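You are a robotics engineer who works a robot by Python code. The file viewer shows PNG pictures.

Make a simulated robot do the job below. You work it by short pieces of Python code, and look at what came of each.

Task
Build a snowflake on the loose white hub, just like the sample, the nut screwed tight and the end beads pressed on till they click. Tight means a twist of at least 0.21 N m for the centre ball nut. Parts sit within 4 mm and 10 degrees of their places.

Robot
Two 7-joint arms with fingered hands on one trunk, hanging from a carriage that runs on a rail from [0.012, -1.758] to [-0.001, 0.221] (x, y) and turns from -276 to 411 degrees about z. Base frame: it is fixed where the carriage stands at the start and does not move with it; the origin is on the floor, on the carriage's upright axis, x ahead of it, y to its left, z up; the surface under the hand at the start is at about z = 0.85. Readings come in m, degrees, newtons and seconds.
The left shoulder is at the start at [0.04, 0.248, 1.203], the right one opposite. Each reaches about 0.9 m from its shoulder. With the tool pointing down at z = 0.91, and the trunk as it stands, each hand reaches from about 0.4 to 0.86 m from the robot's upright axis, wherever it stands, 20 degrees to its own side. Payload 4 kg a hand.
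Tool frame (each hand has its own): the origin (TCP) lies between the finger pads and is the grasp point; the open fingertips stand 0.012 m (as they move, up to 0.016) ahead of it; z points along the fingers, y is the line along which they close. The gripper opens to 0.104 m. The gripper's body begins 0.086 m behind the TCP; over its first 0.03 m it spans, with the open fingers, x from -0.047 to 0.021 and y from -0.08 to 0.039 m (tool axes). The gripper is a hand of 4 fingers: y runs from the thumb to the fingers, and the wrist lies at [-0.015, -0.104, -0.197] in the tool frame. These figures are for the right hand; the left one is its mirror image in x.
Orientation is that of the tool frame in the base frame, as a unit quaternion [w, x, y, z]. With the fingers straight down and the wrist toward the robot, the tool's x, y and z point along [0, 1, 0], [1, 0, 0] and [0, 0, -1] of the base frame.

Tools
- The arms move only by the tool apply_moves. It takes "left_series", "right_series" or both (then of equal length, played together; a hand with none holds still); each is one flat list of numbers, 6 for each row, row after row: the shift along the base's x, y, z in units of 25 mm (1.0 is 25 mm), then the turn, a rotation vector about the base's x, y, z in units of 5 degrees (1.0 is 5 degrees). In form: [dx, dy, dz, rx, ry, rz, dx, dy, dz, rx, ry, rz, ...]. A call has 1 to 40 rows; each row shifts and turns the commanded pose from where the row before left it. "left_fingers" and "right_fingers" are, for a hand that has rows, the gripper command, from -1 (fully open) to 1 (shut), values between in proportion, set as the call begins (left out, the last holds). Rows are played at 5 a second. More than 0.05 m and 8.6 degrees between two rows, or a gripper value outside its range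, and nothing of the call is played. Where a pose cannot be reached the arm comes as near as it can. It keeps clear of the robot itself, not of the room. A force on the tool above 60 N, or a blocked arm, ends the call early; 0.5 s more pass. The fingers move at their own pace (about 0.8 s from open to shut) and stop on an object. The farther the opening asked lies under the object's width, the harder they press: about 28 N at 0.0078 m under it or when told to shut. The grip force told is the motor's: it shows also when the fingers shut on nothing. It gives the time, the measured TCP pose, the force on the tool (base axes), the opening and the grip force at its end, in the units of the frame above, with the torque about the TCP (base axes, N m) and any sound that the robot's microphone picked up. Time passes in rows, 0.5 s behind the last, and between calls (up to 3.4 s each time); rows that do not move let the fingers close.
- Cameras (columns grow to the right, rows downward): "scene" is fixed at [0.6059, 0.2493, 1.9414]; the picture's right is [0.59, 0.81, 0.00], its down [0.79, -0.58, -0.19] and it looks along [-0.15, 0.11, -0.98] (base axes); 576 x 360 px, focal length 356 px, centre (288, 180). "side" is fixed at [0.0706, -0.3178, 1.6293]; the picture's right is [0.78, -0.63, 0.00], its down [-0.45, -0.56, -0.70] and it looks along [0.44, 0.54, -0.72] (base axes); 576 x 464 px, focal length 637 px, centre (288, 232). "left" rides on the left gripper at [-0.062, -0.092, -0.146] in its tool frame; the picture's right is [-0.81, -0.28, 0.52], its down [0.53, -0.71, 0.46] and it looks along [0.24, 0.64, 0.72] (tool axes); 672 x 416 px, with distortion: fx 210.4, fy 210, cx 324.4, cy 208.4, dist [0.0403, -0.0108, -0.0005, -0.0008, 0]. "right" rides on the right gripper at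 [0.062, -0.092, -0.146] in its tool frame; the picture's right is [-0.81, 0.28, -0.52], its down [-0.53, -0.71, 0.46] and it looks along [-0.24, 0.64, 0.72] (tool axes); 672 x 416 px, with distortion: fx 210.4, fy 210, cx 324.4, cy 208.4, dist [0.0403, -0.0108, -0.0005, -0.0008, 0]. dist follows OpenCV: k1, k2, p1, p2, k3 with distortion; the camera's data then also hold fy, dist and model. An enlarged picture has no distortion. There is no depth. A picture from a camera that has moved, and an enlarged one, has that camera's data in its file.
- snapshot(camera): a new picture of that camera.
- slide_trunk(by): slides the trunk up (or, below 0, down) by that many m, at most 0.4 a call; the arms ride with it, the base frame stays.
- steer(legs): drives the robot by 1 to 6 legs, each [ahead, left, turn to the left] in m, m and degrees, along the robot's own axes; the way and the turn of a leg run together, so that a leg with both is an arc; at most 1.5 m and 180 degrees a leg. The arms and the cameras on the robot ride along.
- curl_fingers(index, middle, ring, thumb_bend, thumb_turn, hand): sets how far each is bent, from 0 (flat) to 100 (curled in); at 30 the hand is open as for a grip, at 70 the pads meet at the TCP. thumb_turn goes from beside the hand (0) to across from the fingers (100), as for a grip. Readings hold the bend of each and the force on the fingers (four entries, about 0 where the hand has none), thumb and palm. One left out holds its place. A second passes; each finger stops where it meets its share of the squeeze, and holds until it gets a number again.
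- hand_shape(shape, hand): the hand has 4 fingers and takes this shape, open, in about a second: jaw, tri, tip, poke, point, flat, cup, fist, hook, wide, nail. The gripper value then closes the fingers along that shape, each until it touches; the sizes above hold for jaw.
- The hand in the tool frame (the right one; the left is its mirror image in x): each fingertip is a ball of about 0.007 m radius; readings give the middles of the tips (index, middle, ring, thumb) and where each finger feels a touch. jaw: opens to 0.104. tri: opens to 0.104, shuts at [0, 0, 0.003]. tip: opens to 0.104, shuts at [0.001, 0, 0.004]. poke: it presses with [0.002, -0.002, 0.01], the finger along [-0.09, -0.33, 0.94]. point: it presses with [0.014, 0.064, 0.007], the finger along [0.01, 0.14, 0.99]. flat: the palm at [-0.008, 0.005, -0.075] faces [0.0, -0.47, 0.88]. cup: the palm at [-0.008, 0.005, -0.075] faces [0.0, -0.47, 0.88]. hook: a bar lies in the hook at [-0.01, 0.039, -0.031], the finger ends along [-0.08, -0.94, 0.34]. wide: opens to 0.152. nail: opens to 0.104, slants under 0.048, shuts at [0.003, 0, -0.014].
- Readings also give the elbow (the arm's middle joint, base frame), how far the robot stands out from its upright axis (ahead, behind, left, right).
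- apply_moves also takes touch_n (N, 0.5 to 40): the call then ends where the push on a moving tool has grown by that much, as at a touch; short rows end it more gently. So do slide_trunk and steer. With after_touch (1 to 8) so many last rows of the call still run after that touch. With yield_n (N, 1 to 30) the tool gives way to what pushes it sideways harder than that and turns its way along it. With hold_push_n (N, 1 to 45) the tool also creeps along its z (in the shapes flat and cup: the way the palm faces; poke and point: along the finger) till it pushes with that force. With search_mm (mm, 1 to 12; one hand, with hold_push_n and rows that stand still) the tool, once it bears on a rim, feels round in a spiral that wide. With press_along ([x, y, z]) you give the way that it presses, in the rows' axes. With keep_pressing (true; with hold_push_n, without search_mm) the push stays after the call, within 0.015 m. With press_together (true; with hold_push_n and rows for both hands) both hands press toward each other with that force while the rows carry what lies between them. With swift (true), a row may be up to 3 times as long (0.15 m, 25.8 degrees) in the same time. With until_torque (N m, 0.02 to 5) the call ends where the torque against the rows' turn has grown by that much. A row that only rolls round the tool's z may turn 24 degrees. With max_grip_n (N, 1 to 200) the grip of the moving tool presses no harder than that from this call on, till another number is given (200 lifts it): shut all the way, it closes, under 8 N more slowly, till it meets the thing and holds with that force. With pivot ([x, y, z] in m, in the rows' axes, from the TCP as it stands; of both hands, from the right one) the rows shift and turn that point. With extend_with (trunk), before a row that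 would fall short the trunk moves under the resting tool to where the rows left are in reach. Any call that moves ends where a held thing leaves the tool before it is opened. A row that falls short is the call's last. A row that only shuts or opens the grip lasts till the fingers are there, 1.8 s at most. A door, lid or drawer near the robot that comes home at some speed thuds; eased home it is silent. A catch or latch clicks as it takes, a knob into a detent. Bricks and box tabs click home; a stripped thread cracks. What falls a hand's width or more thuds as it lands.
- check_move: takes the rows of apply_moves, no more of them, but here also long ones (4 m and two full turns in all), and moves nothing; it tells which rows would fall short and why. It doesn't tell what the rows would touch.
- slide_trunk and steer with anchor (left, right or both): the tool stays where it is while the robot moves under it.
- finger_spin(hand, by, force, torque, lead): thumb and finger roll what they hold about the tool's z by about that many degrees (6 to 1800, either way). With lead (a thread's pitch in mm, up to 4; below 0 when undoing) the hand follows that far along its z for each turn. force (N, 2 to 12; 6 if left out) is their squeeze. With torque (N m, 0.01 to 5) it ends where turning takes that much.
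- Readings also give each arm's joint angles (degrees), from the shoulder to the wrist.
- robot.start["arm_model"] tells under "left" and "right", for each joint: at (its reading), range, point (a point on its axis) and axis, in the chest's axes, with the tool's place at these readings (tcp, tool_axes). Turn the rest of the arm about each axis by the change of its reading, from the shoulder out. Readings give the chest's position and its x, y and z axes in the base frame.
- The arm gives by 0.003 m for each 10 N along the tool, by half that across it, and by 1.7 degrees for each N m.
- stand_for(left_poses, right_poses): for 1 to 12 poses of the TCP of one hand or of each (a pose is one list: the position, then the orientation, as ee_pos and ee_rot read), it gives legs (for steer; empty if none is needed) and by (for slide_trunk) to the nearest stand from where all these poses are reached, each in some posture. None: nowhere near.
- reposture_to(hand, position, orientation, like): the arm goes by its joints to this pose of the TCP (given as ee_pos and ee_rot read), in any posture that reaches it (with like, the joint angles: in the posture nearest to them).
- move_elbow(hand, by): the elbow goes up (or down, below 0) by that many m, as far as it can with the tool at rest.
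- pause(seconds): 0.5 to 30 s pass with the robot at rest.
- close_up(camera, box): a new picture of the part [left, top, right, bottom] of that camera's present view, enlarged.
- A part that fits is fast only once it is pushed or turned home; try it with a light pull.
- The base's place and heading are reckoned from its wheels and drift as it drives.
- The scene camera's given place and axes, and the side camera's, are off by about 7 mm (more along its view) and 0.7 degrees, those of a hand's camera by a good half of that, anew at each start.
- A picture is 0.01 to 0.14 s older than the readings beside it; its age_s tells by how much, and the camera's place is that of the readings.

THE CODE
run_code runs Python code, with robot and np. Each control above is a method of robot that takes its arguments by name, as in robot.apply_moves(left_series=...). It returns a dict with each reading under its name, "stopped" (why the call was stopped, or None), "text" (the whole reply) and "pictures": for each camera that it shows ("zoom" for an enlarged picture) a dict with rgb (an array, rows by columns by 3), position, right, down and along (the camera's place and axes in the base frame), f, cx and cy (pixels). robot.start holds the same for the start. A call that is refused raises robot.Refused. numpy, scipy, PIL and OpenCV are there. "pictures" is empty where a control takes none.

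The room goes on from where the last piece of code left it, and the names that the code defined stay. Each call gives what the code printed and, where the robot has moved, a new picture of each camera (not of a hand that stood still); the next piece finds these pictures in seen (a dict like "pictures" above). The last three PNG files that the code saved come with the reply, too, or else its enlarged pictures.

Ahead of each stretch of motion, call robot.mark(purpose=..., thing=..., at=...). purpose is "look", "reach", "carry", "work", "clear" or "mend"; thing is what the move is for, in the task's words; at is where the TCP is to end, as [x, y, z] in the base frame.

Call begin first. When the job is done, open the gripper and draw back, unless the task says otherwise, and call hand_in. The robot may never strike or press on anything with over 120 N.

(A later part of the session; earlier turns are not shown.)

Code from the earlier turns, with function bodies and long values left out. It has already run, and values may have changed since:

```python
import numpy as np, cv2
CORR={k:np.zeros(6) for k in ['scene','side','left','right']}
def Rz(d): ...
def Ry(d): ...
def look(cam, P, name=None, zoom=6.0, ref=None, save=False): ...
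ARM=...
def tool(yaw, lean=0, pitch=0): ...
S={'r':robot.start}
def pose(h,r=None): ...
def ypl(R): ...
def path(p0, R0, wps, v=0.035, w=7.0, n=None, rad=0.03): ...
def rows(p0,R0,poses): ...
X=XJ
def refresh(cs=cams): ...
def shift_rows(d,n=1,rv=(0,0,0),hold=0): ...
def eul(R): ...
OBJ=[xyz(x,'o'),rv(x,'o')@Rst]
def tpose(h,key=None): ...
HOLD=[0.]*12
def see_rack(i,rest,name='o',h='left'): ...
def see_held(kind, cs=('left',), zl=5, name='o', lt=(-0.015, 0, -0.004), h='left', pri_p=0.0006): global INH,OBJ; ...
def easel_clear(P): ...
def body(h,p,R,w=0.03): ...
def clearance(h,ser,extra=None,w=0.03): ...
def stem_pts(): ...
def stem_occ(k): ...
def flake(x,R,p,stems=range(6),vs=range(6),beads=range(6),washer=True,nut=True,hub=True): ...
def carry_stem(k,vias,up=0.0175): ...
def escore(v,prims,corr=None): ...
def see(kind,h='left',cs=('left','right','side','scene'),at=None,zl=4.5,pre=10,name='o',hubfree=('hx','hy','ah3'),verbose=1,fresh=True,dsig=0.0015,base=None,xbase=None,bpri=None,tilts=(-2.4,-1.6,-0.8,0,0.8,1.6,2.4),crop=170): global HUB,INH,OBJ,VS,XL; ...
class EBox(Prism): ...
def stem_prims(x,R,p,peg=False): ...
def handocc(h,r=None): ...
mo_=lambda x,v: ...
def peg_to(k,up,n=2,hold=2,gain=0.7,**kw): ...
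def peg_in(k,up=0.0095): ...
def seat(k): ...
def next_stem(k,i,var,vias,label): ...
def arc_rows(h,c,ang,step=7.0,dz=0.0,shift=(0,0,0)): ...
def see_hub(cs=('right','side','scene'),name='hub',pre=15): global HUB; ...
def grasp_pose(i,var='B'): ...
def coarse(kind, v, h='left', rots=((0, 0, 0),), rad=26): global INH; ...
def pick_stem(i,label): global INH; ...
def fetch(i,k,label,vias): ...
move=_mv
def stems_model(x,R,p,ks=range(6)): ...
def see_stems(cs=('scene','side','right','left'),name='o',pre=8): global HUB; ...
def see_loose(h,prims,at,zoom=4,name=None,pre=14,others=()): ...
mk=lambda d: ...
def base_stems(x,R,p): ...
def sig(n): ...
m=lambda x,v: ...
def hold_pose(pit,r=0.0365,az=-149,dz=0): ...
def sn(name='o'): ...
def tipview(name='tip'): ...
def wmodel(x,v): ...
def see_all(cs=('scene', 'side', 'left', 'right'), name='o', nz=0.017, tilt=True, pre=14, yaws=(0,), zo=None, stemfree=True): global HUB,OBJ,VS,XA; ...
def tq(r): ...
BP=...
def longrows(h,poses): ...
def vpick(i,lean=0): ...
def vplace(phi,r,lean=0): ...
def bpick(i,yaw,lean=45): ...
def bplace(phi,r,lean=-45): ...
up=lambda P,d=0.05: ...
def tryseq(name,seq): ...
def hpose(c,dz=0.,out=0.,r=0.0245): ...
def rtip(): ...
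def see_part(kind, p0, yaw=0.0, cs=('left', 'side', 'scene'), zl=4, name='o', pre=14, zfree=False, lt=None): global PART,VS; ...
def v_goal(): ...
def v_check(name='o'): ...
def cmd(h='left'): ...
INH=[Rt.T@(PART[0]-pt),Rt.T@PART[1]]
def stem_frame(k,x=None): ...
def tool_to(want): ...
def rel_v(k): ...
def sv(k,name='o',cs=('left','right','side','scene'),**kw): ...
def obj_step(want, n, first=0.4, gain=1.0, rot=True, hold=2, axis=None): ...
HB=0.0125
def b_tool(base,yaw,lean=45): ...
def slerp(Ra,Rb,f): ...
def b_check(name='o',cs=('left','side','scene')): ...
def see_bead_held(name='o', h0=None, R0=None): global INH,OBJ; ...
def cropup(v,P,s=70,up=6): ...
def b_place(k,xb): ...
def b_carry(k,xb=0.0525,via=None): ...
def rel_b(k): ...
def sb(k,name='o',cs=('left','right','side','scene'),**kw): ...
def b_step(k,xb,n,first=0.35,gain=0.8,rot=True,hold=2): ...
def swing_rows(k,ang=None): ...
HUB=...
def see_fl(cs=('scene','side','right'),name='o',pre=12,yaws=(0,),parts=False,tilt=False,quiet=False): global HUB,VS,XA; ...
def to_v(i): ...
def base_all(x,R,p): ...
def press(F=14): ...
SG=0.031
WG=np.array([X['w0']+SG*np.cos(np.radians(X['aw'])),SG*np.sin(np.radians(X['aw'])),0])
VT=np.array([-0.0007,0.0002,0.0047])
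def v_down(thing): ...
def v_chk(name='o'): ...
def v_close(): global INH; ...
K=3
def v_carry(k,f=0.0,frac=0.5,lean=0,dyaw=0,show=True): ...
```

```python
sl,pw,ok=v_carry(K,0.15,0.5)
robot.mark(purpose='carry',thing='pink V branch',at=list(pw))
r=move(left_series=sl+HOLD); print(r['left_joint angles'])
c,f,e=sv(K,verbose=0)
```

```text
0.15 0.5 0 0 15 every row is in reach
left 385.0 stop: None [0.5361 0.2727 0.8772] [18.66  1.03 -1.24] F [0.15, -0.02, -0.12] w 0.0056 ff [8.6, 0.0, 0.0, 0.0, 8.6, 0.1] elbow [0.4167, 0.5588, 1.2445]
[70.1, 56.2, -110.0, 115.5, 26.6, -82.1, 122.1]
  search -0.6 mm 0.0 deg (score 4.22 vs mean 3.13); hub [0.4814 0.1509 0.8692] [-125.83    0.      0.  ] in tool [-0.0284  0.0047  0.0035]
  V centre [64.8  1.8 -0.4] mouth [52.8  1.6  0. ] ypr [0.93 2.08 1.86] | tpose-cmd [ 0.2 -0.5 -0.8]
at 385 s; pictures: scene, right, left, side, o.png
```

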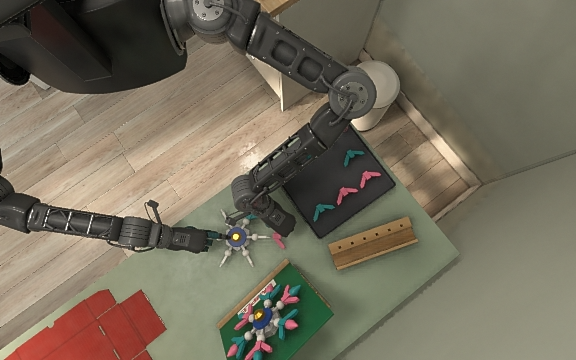

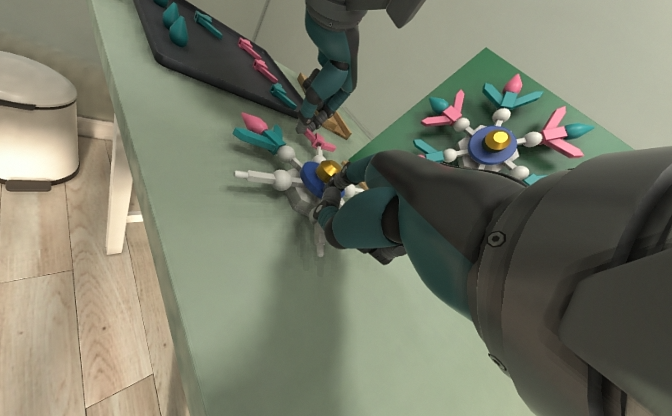

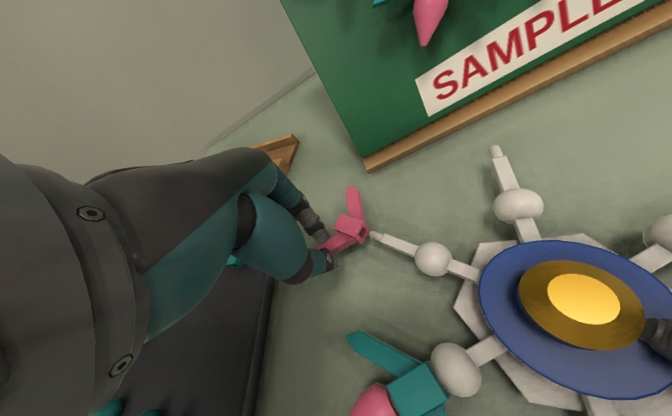

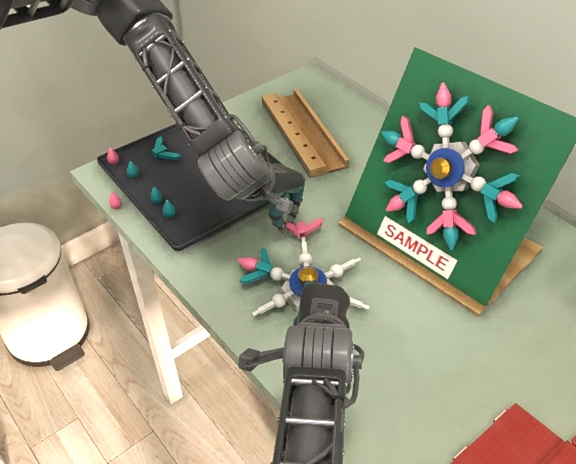

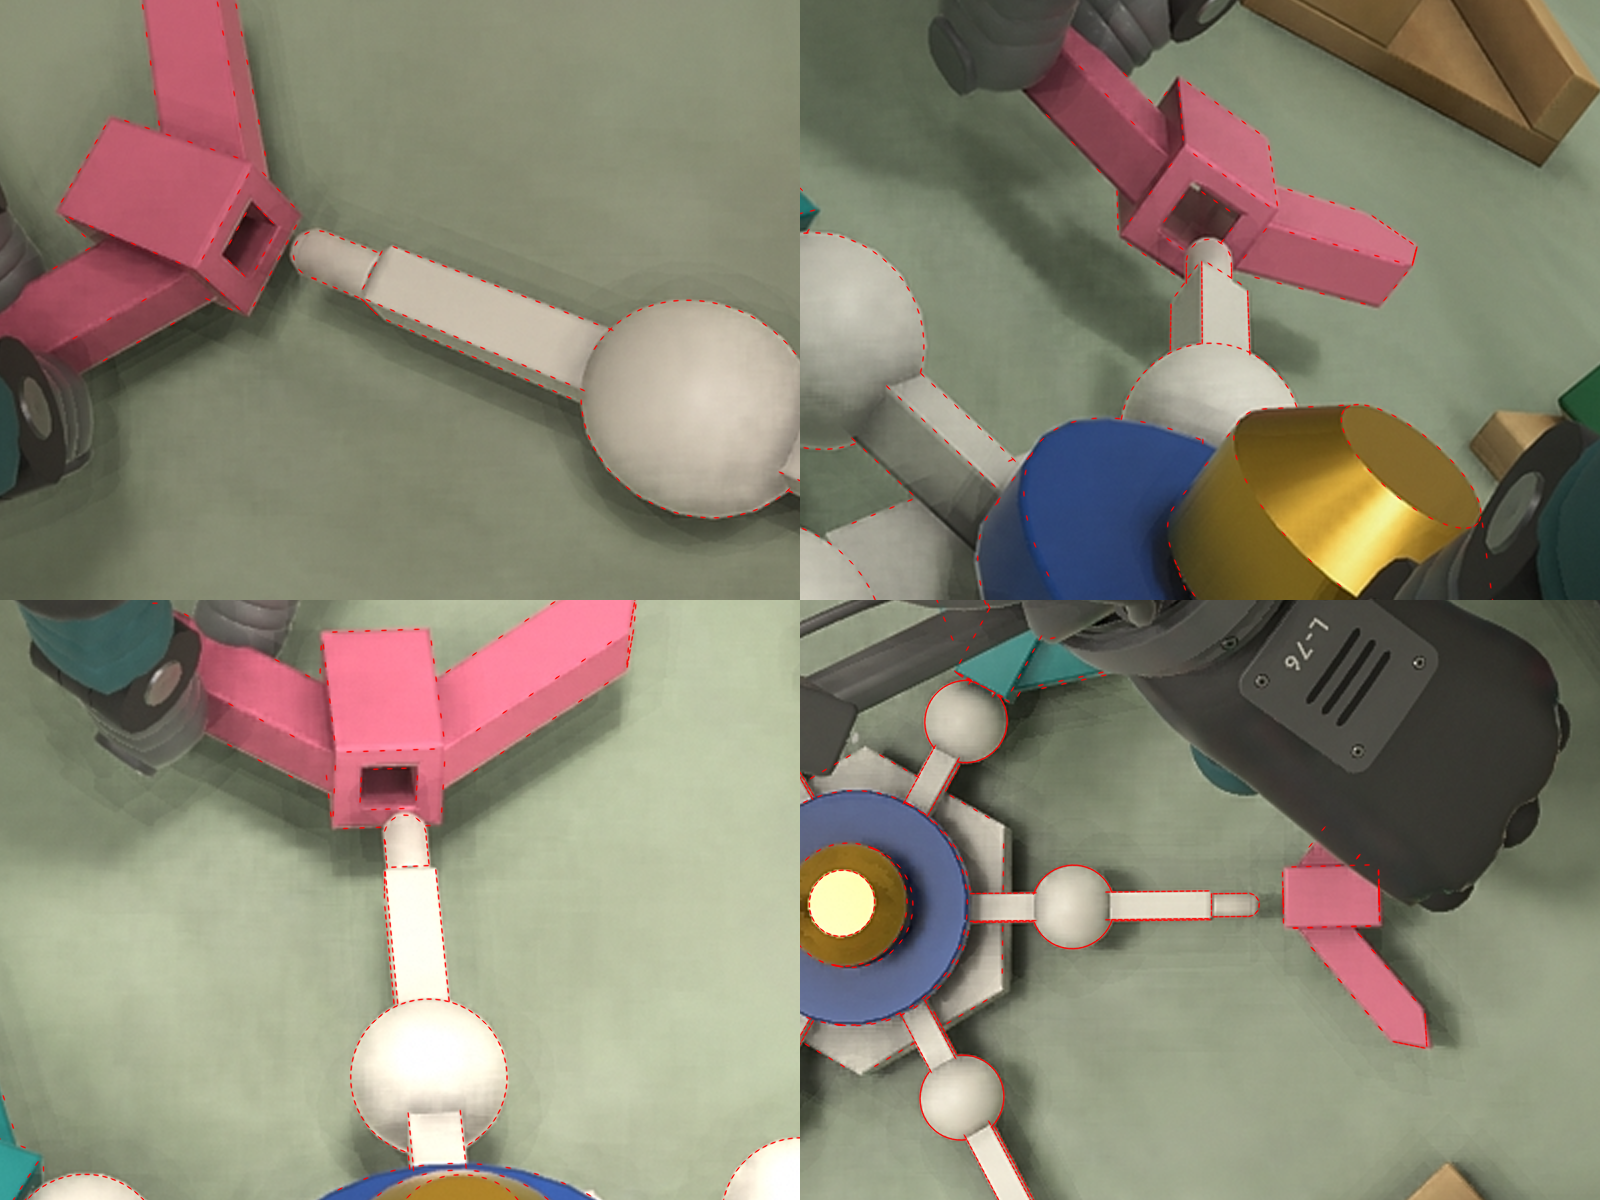

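```python
def v_on(k,thing):
    b,Rs_=stem_frame(k); u=Rs_[:,0]
    robot.mark(purpose='carry',thing=thing,at=list(pose('left')[0]-u*0.042))
    r=move(left_series=obj_step([b+u*(0.0380+0.012),Rs_],5,first=0.3,gain=0.8,axis=u),touch_n=3.0)
    c,f,e=sv(k,verbose=0,name=None)
    if r['stopped'] or f[0]>0.0405 or max(abs(f[1]),abs(f[2]))>0.0016: return False
    b,Rs_=stem_frame(k); u=Rs_[:,0]
    r=move(left_series=obj_step([b+u*(0.0325+0.012),Rs_],5,first=0.3,gain=0.8,rot=False,axis=u),touch_n=2.6)
    c,f,e=sv(k,verbose=0)
    return f[0]<0.0340
def v_home(k):
    b,Rs_=stem_frame(k); u=Rs_[:,0]; c=Rs_.T@(OBJ[0]-b); dd=c[0]-0.0212
    r=move(left_series=shift_rows(-u*(dd-0.003)-Rs_@[0,c[1],c[2]]*0.7,4)+shift_rows(-u*0.003,2,hold=2),touch_n=3.0)
    c,f,e=sv(k,verbose=0); return c
if v_on(K,'pink V branch'): c=v_home(K)
```

```text
left 386.6 stop: None [0.5278 0.2614 0.8761] [17.67  0.48 -3.76] F [-0.17, 0.19, -0.14] w 0.0056 ff [8.6, 0.0, 0.1, 0.0, 8.6, 0.0] elbow [0.4197, 0.5458, 1.2347]
  search -2.6 mm 0.0 deg (score 4.33 vs mean 2.94); hub [0.4814 0.1511 0.8692] [-125.98    0.      0.  ] in tool [-0.0299  0.0042  0.0004]
  V centre [49.   0.7 -0.2] mouth [37.   0.6 -0. ] ypr [0.13 0.63 0.06] | tpose-cmd [-0.1  0.7 -4.1]
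left 388.4 stop: None [0.527  0.2583 0.8788] [17.67  0.48 -3.76] F [0.08, 0.19, 0.32] w 0.0067 ff [9.2, 0.1, 0.0, 0.0, 9.2, 0.0] elbow [0.4224, 0.5452, 1.2405]
  search 2.4 mm 1.6 deg (score 2.22 vs mean 1.87); hub [0.482  0.1508 0.8692] [-126.8    0.     0. ] in tool [-0.0282  0.0058  0.0029]
  V centre [47.7  1.4  2.1] mouth [35.8  0.4  1.9] ypr [ 4.81 -0.86 -0.45] | tpose-cmd [1.5 0.8 0.5]
at 389 s; pictures: scene, left, side, o.png
```

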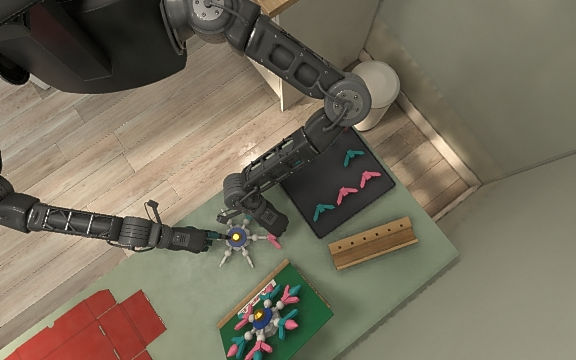

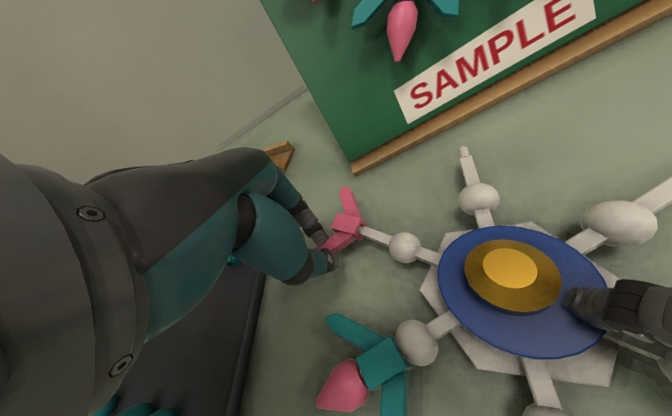

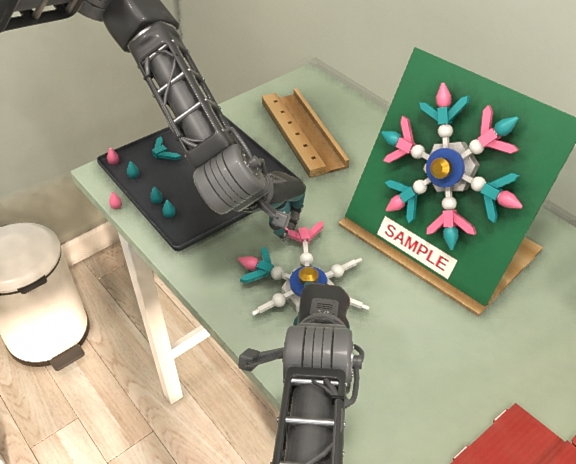

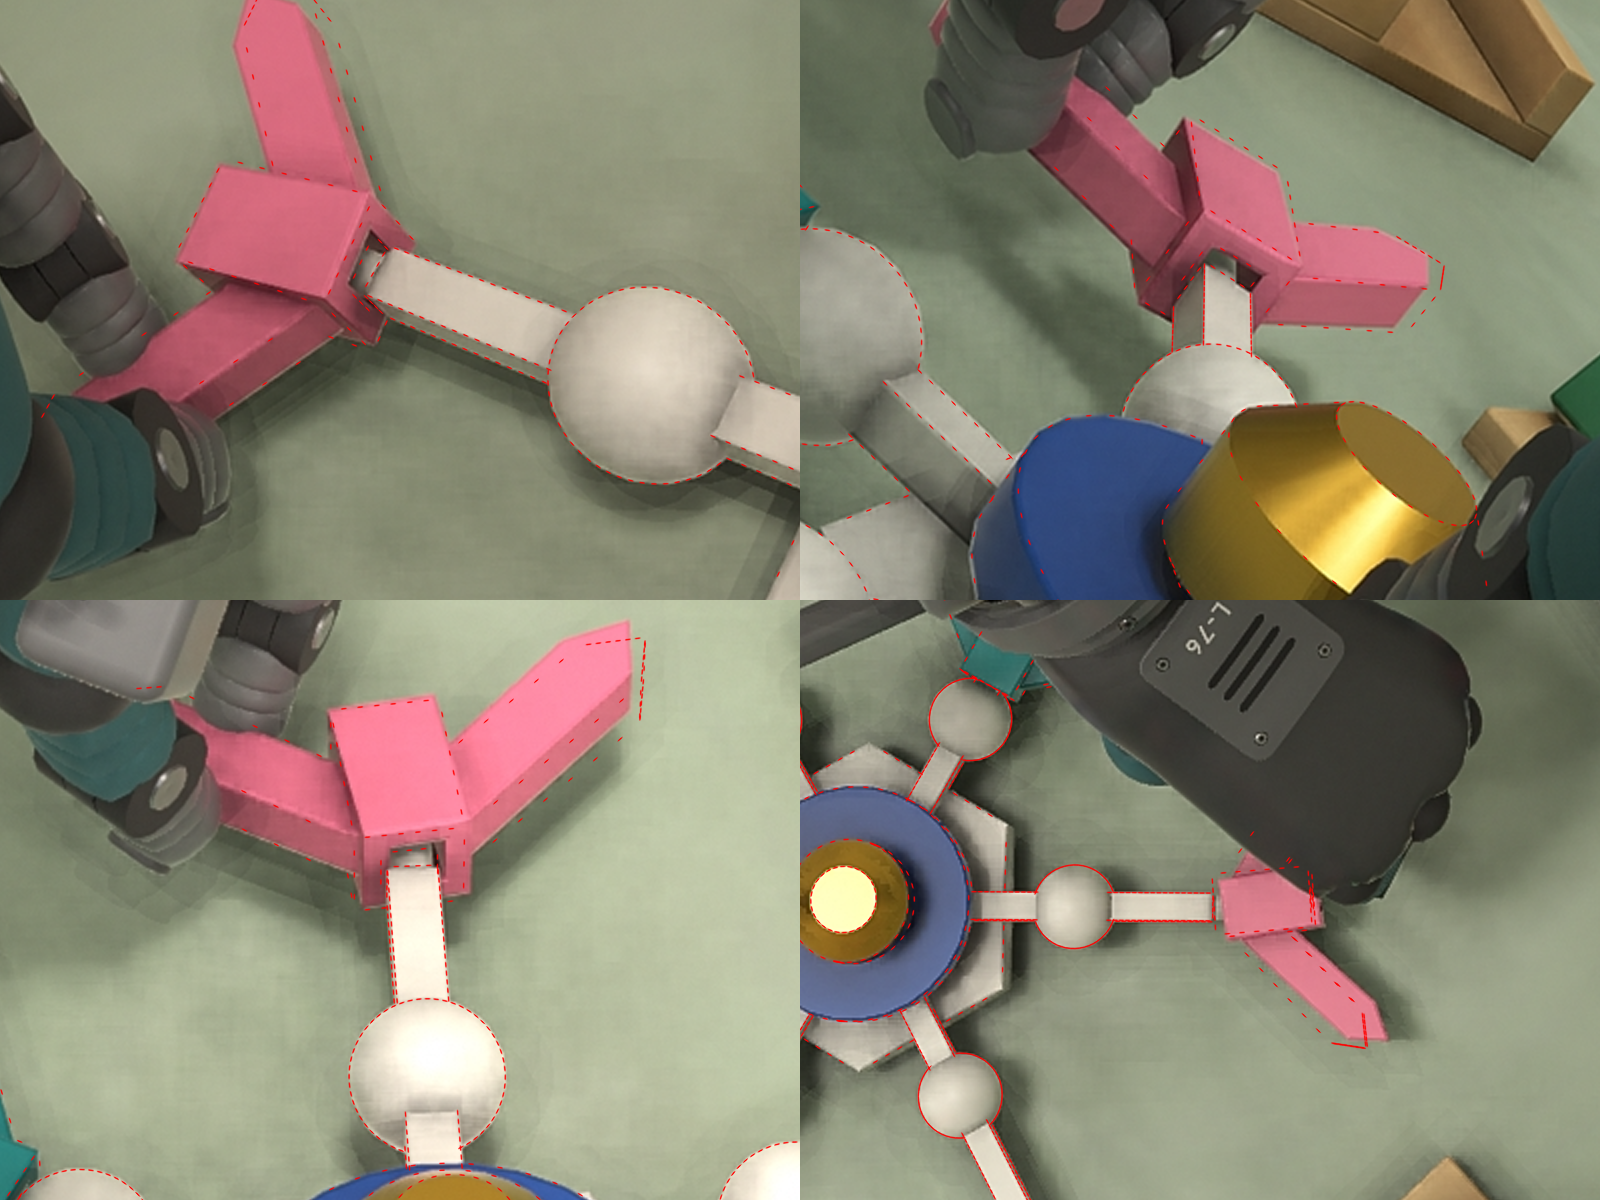

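```python
vl=[v for v in VS if v['cam']=='left'][0]
coarse('v',vl,rots=((0,0,0),(3,0,0),(6,0,0),(3,2,0),(3,-2,0)))
c,f,e=sv(K,verbose=1)
print(S['r']['left_fingertips'],S['r'].get('left_touch'))
```

```text
coarse [4.   4.02 4.02 4.02 4.02] [-0.0278  0.0062  0.0034] [61.41 -0.78  0.49]
 views: le:293/0.34 ri:412/0.41 si:551/0.42 sc:858/0.28
  ox=542.51(0.16), oy=233.84(0.15), oz=874.40(0.09), ao1=0.45(0.22), ao2=-0.83(0.14), ao3=0.17(0.11), odep=0.54(0.60), hx=481.96(0.13), hy=150.87(0.13), ah3=0.01(0.02)
  search 0.6 mm 0.8 deg (score 3.99 vs mean 2.99); hub [0.482  0.1509 0.8692] [-126.78    0.      0.  ] in tool [-0.0275  0.0073  0.0048]
  V centre [49.3  1.1  0.9] mouth [37.5 -0.6  0.7] ypr [ 8.34 -1.08  0.06] | tpose-cmd [1.3 0.9 1. ]
[[-0.001, 0.0087, 0.0041], [0.0075, -0.0032, -0.0583], [0.0256, -0.0043, -0.0644], [-0.0022, -0.0108, 0.0024]] [[-0.0012, 0.0042, 0.004], None, None, [-0.0016, -0.0066, 0.0031]]
at 389 s; pictures: o.png
```

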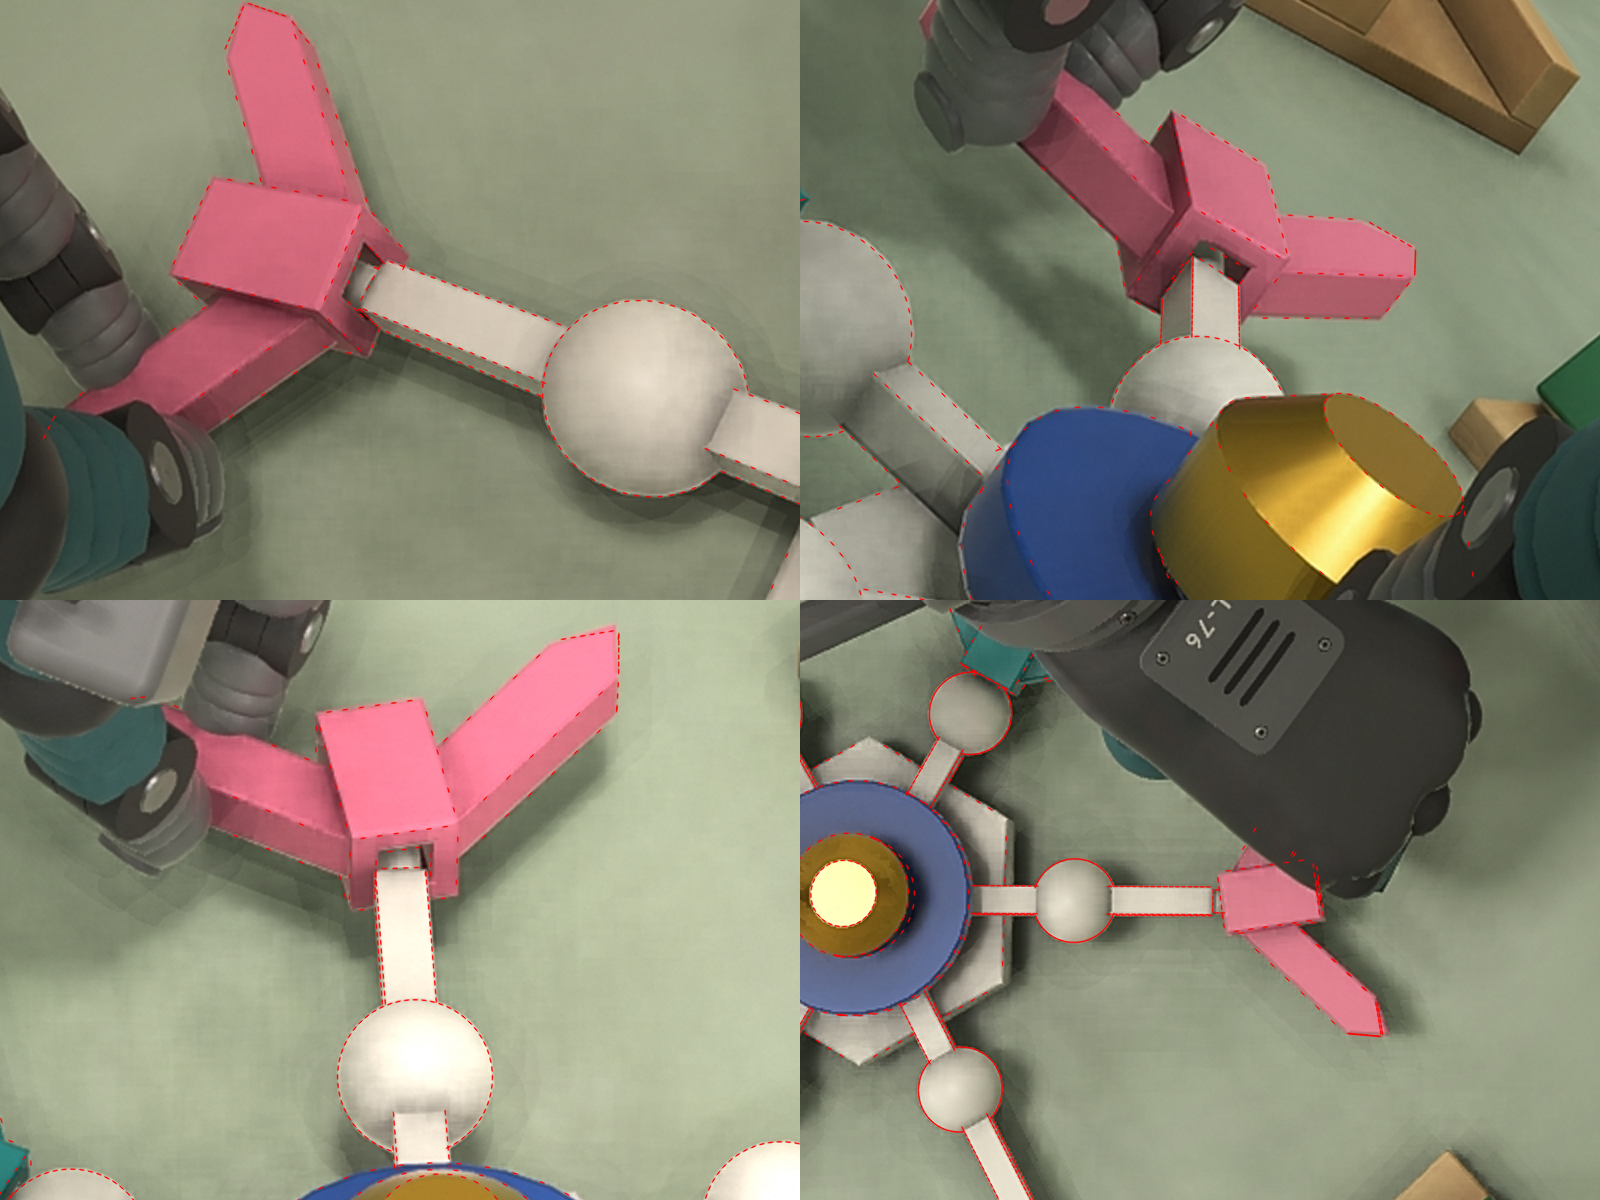

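```python
b,Rs_=stem_frame(K); u=Rs_[:,0]
robot.mark(purpose='mend',thing='pink V branch',at=list(pose('left')[0]))
r=move(left_series=obj_step([b+u*(0.0375+0.012),Rs_],4,first=1.0,gain=0.9,axis=u),left_fingers=1,max_grip_n=18)
def sv2(k,**kw):
    b,Rs_=stem_frame(k); refresh(['left']); CORR.pop('tleft',None); vl=look('left',b+Rs_@[0.045,0,0],zoom=3.2)
    coarse('v',vl,rots=((0,0,0),(4,0,0),(-4,0,0))); return sv(k,verbose=0,**kw)
c,f,e=sv2(K)
```

```text
left 389.8 stop: None [0.5323 0.258  0.8769] [ 9.65 -0.02 -3.17] F [0.02, -0.74, -0.04] w 0.0052 ff [17.0, 0.0, 0.0, 0.0, 17.0, 0.0] elbow [0.4138, 0.5612, 1.245]
  coarse [3.86 2.51 3.86] [-0.0278  0.007   0.0049] [50.8  -0.16  0.26]
  search -1.2 mm 0.0 deg (score 4.28 vs mean 3.02); hub [0.4813 0.1508 0.8692] [-126.16    0.      0.  ] in tool [-0.028   0.0064  0.0038]
  V centre [48.2 -1.  -0.5] mouth [36.2 -0.4 -0.4] ypr [-2.98  0.22  0.64] | tpose-cmd [ 0.5  0.3 -0.3]
at 390 s; pictures: scene, left, side, o.png
```

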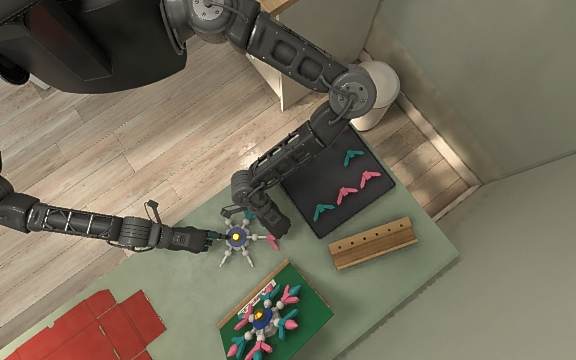

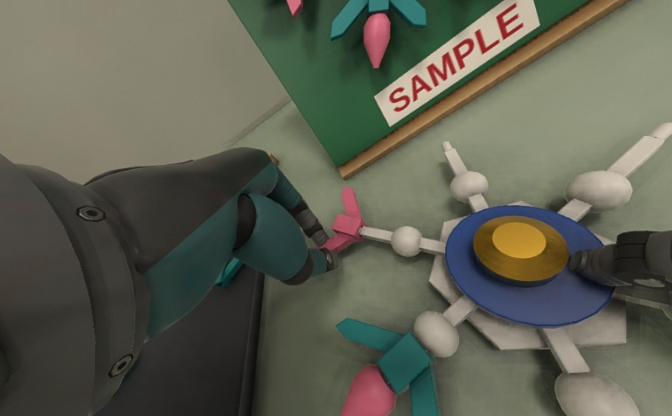

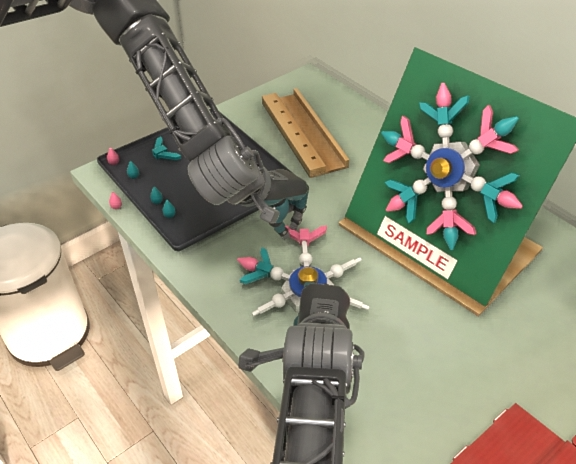

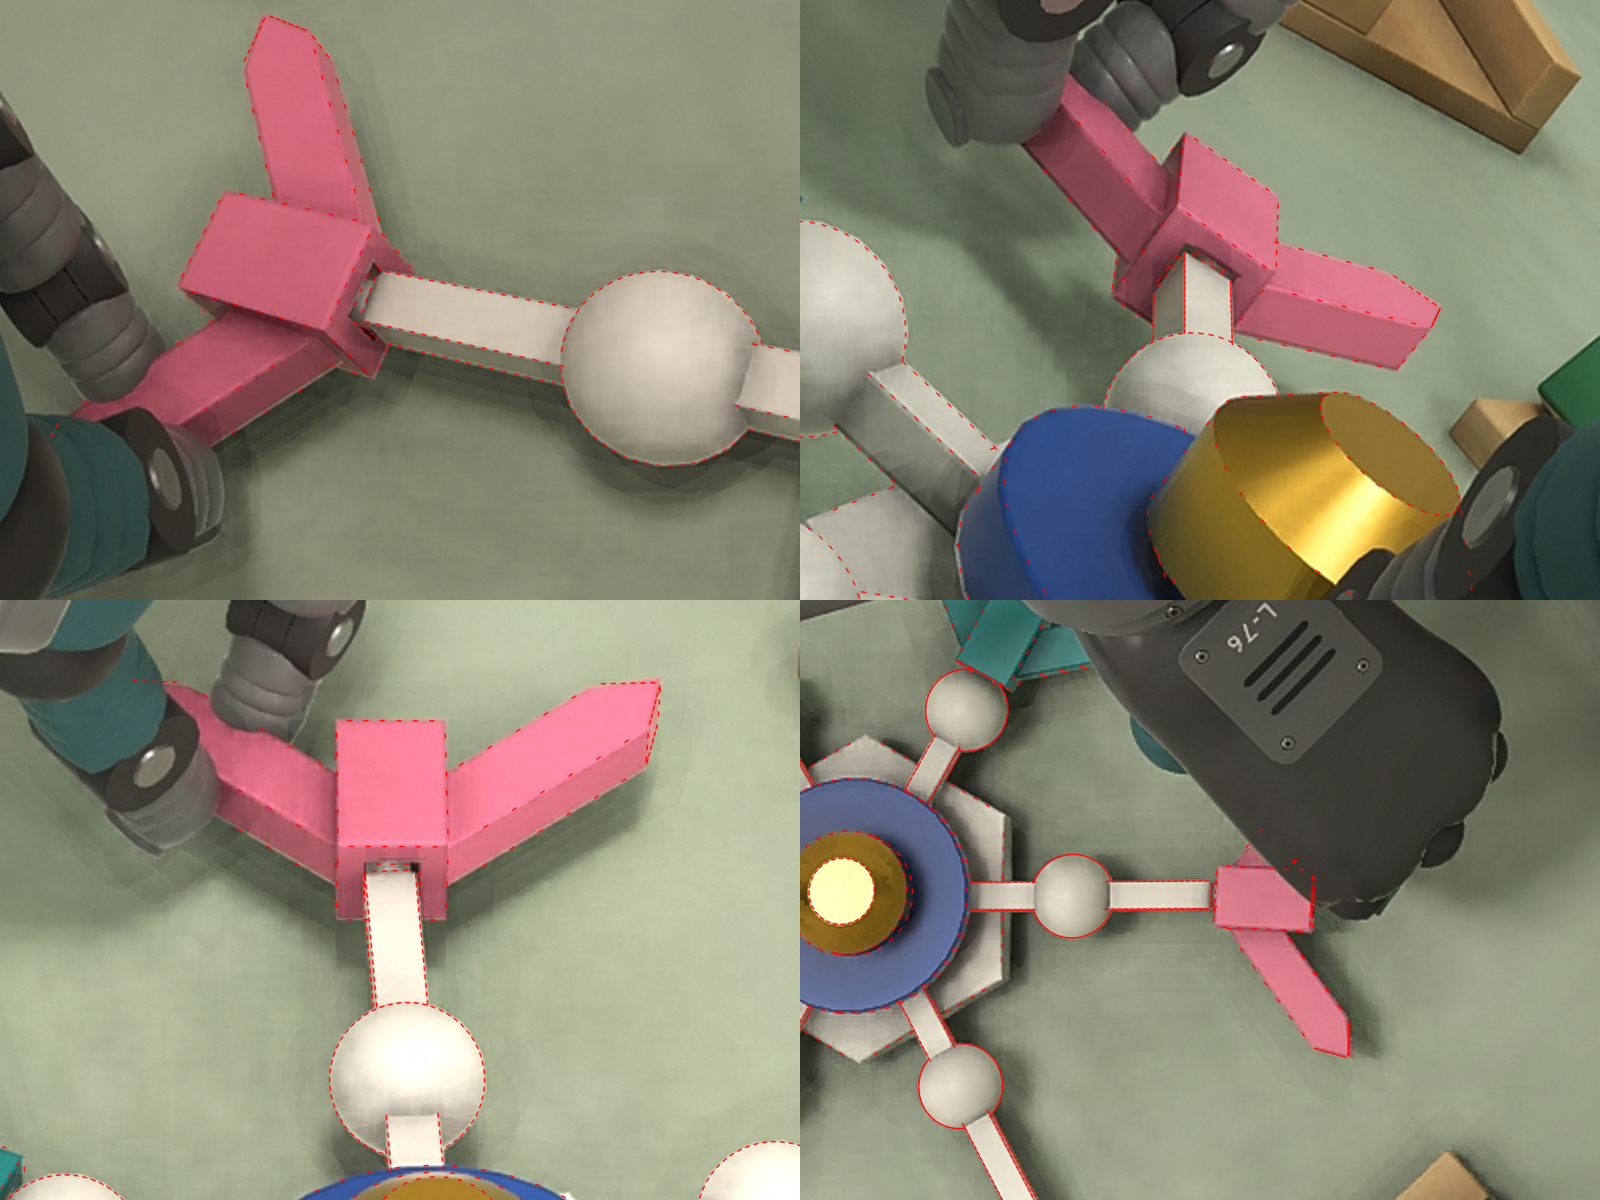

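```python
b,Rs_=stem_frame(K); u=Rs_[:,0]
robot.mark(purpose='carry',thing='pink V branch',at=list(pose('left')[0]-u*0.027))
r=move(left_series=obj_step([b+u*(0.0325+0.012)+Rs_[:,1]*0.0002,Rs_@Rz(-0.7)],6,first=0.3,gain=0.85,axis=u),touch_n=2.6)
c,f,e=sv2(K)
```

```text
left 391.6 stop: None [0.5271 0.2573 0.8762] [11.68 -0.51 -3.37] F [0.0, 0.12, -0.04] w 0.0052 ff [17.0, 0.0, 0.1, 0.1, 17.0, 0.0] elbow [0.416, 0.5572, 1.241]
  coarse [3.84 3.35 3.3 ] [-0.029   0.006   0.0045] [52.99  0.05  0.16]
  search -0.8 mm 0.0 deg (score 4.30 vs mean 3.07); hub [0.4811 0.1508 0.8692] [-125.91    0.      0.  ] in tool [-0.0291  0.0058  0.004 ]
  V centre [44.8  0.2 -0.6] mouth [32.8  0.4 -0.5] ypr [-1.07  0.17  0.12] | tpose-cmd [ 0.4  2.1 -0.6]
at 392 s; pictures: scene, right, left, side, o.png
```

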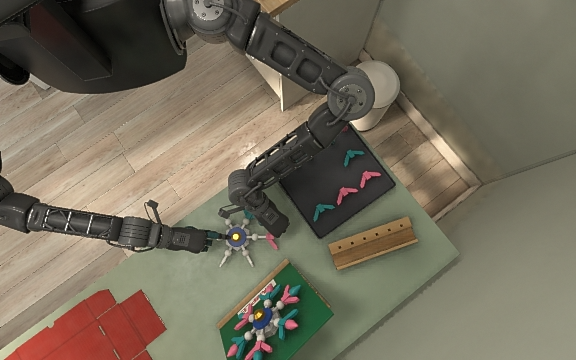

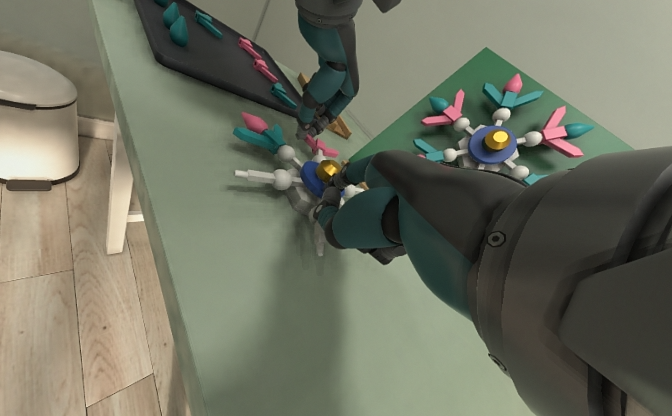

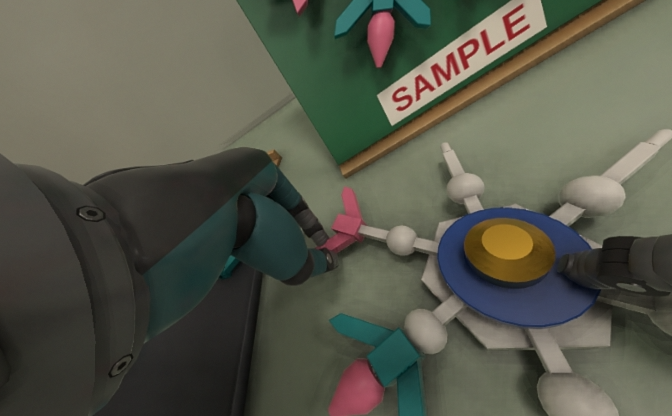

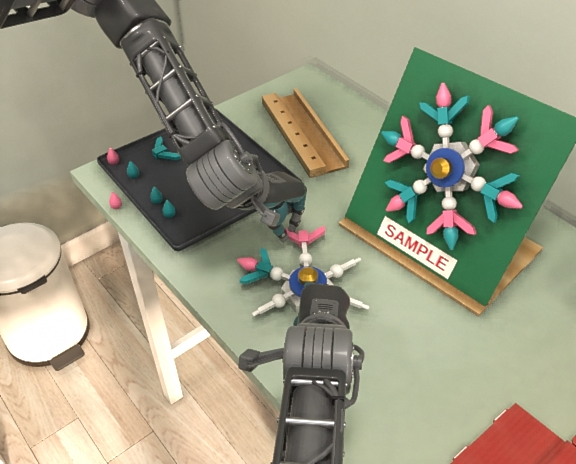

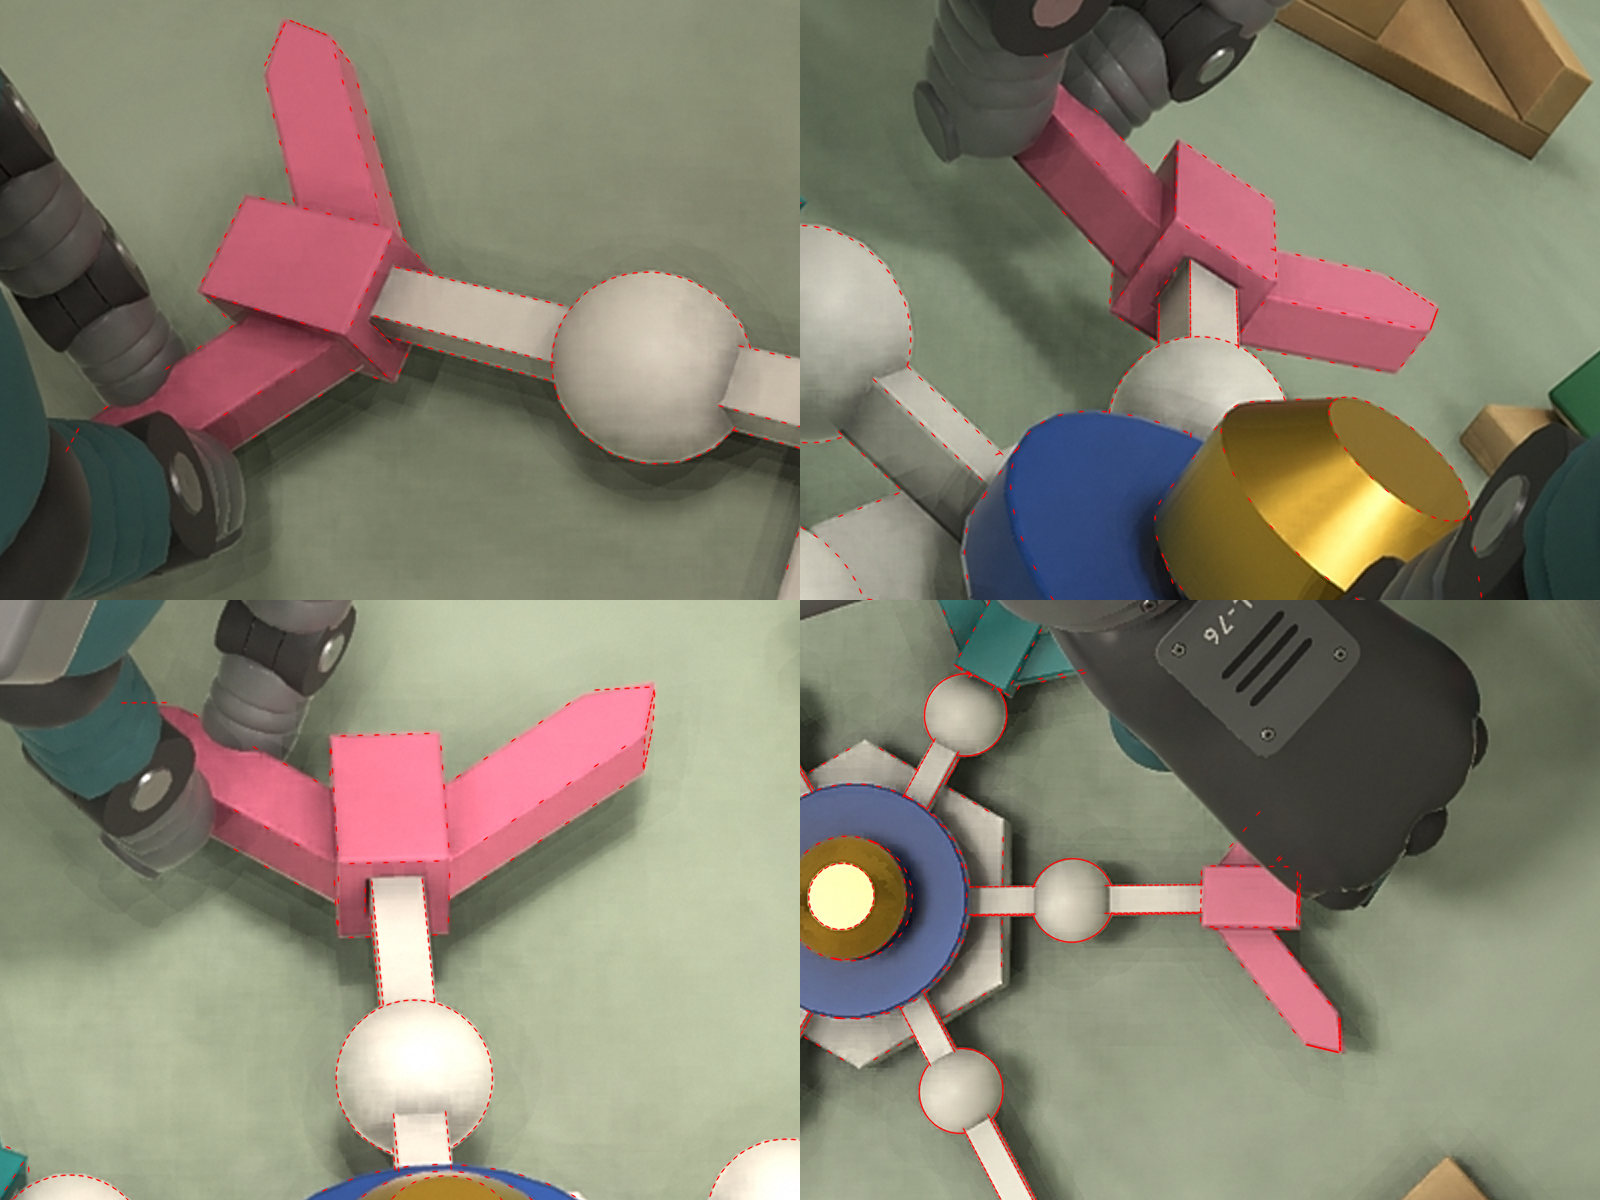

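```python
c=v_home(K)
def to_b(i,yaw,show=True):
    pb,Rb=b_tool(BP[i],yaw); p0=cmd(); R0=pose('left')[1]
    w1=p0+[0,0,0.04]; w3=pb+[0,0,0.034]; w2=np.r_[(w1+w3)[:2]/2+[0.012,0],0.935]
    poses=path(p0,R0,[(w1,R0),(w2,slerp(R0,Rb,0.5)),(w3+[0,0,0.012],slerp(R0,Rb,0.95)),(w3,Rb)],v=0.032,w=8.0,rad=0.02)
    sl=HOLD[:6]+rows(p0,R0,poses)
    b,Rs_=stem_frame(K); u=Rs_[:,0]; pp=b+u*(0.035+HB)+[0,0,0.003]; Rp=tool(eul(Rs_)[0]-90,-45)
    m_=(pb+pp+u*0.047)/2
    rest=[(pb,Rb),(pb+[0,0,0.04],slerp(Rb,Rp,0.05)),(np.r_[m_[:2],0.93],slerp(Rb,Rp,0.55)),(pp+u*0.047+[0,0,0.02],Rp),(pp+u*0.03,Rp),(pp,Rp)]+[(HUB[0]+Rz(a)@(pp-HUB[0]),Rz(a)@Rp) for a in (15,30,45,61)]
    res=robot.check_move(left_series=rows(p0,R0,list(poses)+rest)); t=res['text'].split('\n')[0]
    if show: print('B',i,'yaw',yaw,len(sl)//6,t[:170])
    return sl,pb,t.startswith('every row')
for yaw in (-75,-55,-35): to_b(1,yaw)
```

```text
left 393.6 stop: None [0.5156 0.238  0.8772] [11.68 -0.51 -3.37] F [0.41, -0.03, -0.09] w 0.0051 ff [17.4, 0.1, 0.0, 0.1, 17.2, 0.0] elbow [0.4231, 0.5403, 1.2385]
  search -1.4 mm 0.8 deg (score 4.26 vs mean 3.04); hub [0.4812 0.1508 0.8692] [-125.94    0.      0.  ] in tool [-0.0277  0.0039  0.0028]
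  V centre [21.9  0.   0.2] mouth [10.   0.4  0.4] ypr [-1.94  0.88  0.12] | tpose-cmd [ 3.2  1.6 -1.5]
B 1 yaw -75 16 every row is in reach
B 1 yaw -55 14 every row is in reach
B 1 yaw -35 12 every row is in reach
at 394 s; pictures: scene, left, side, o.png
```

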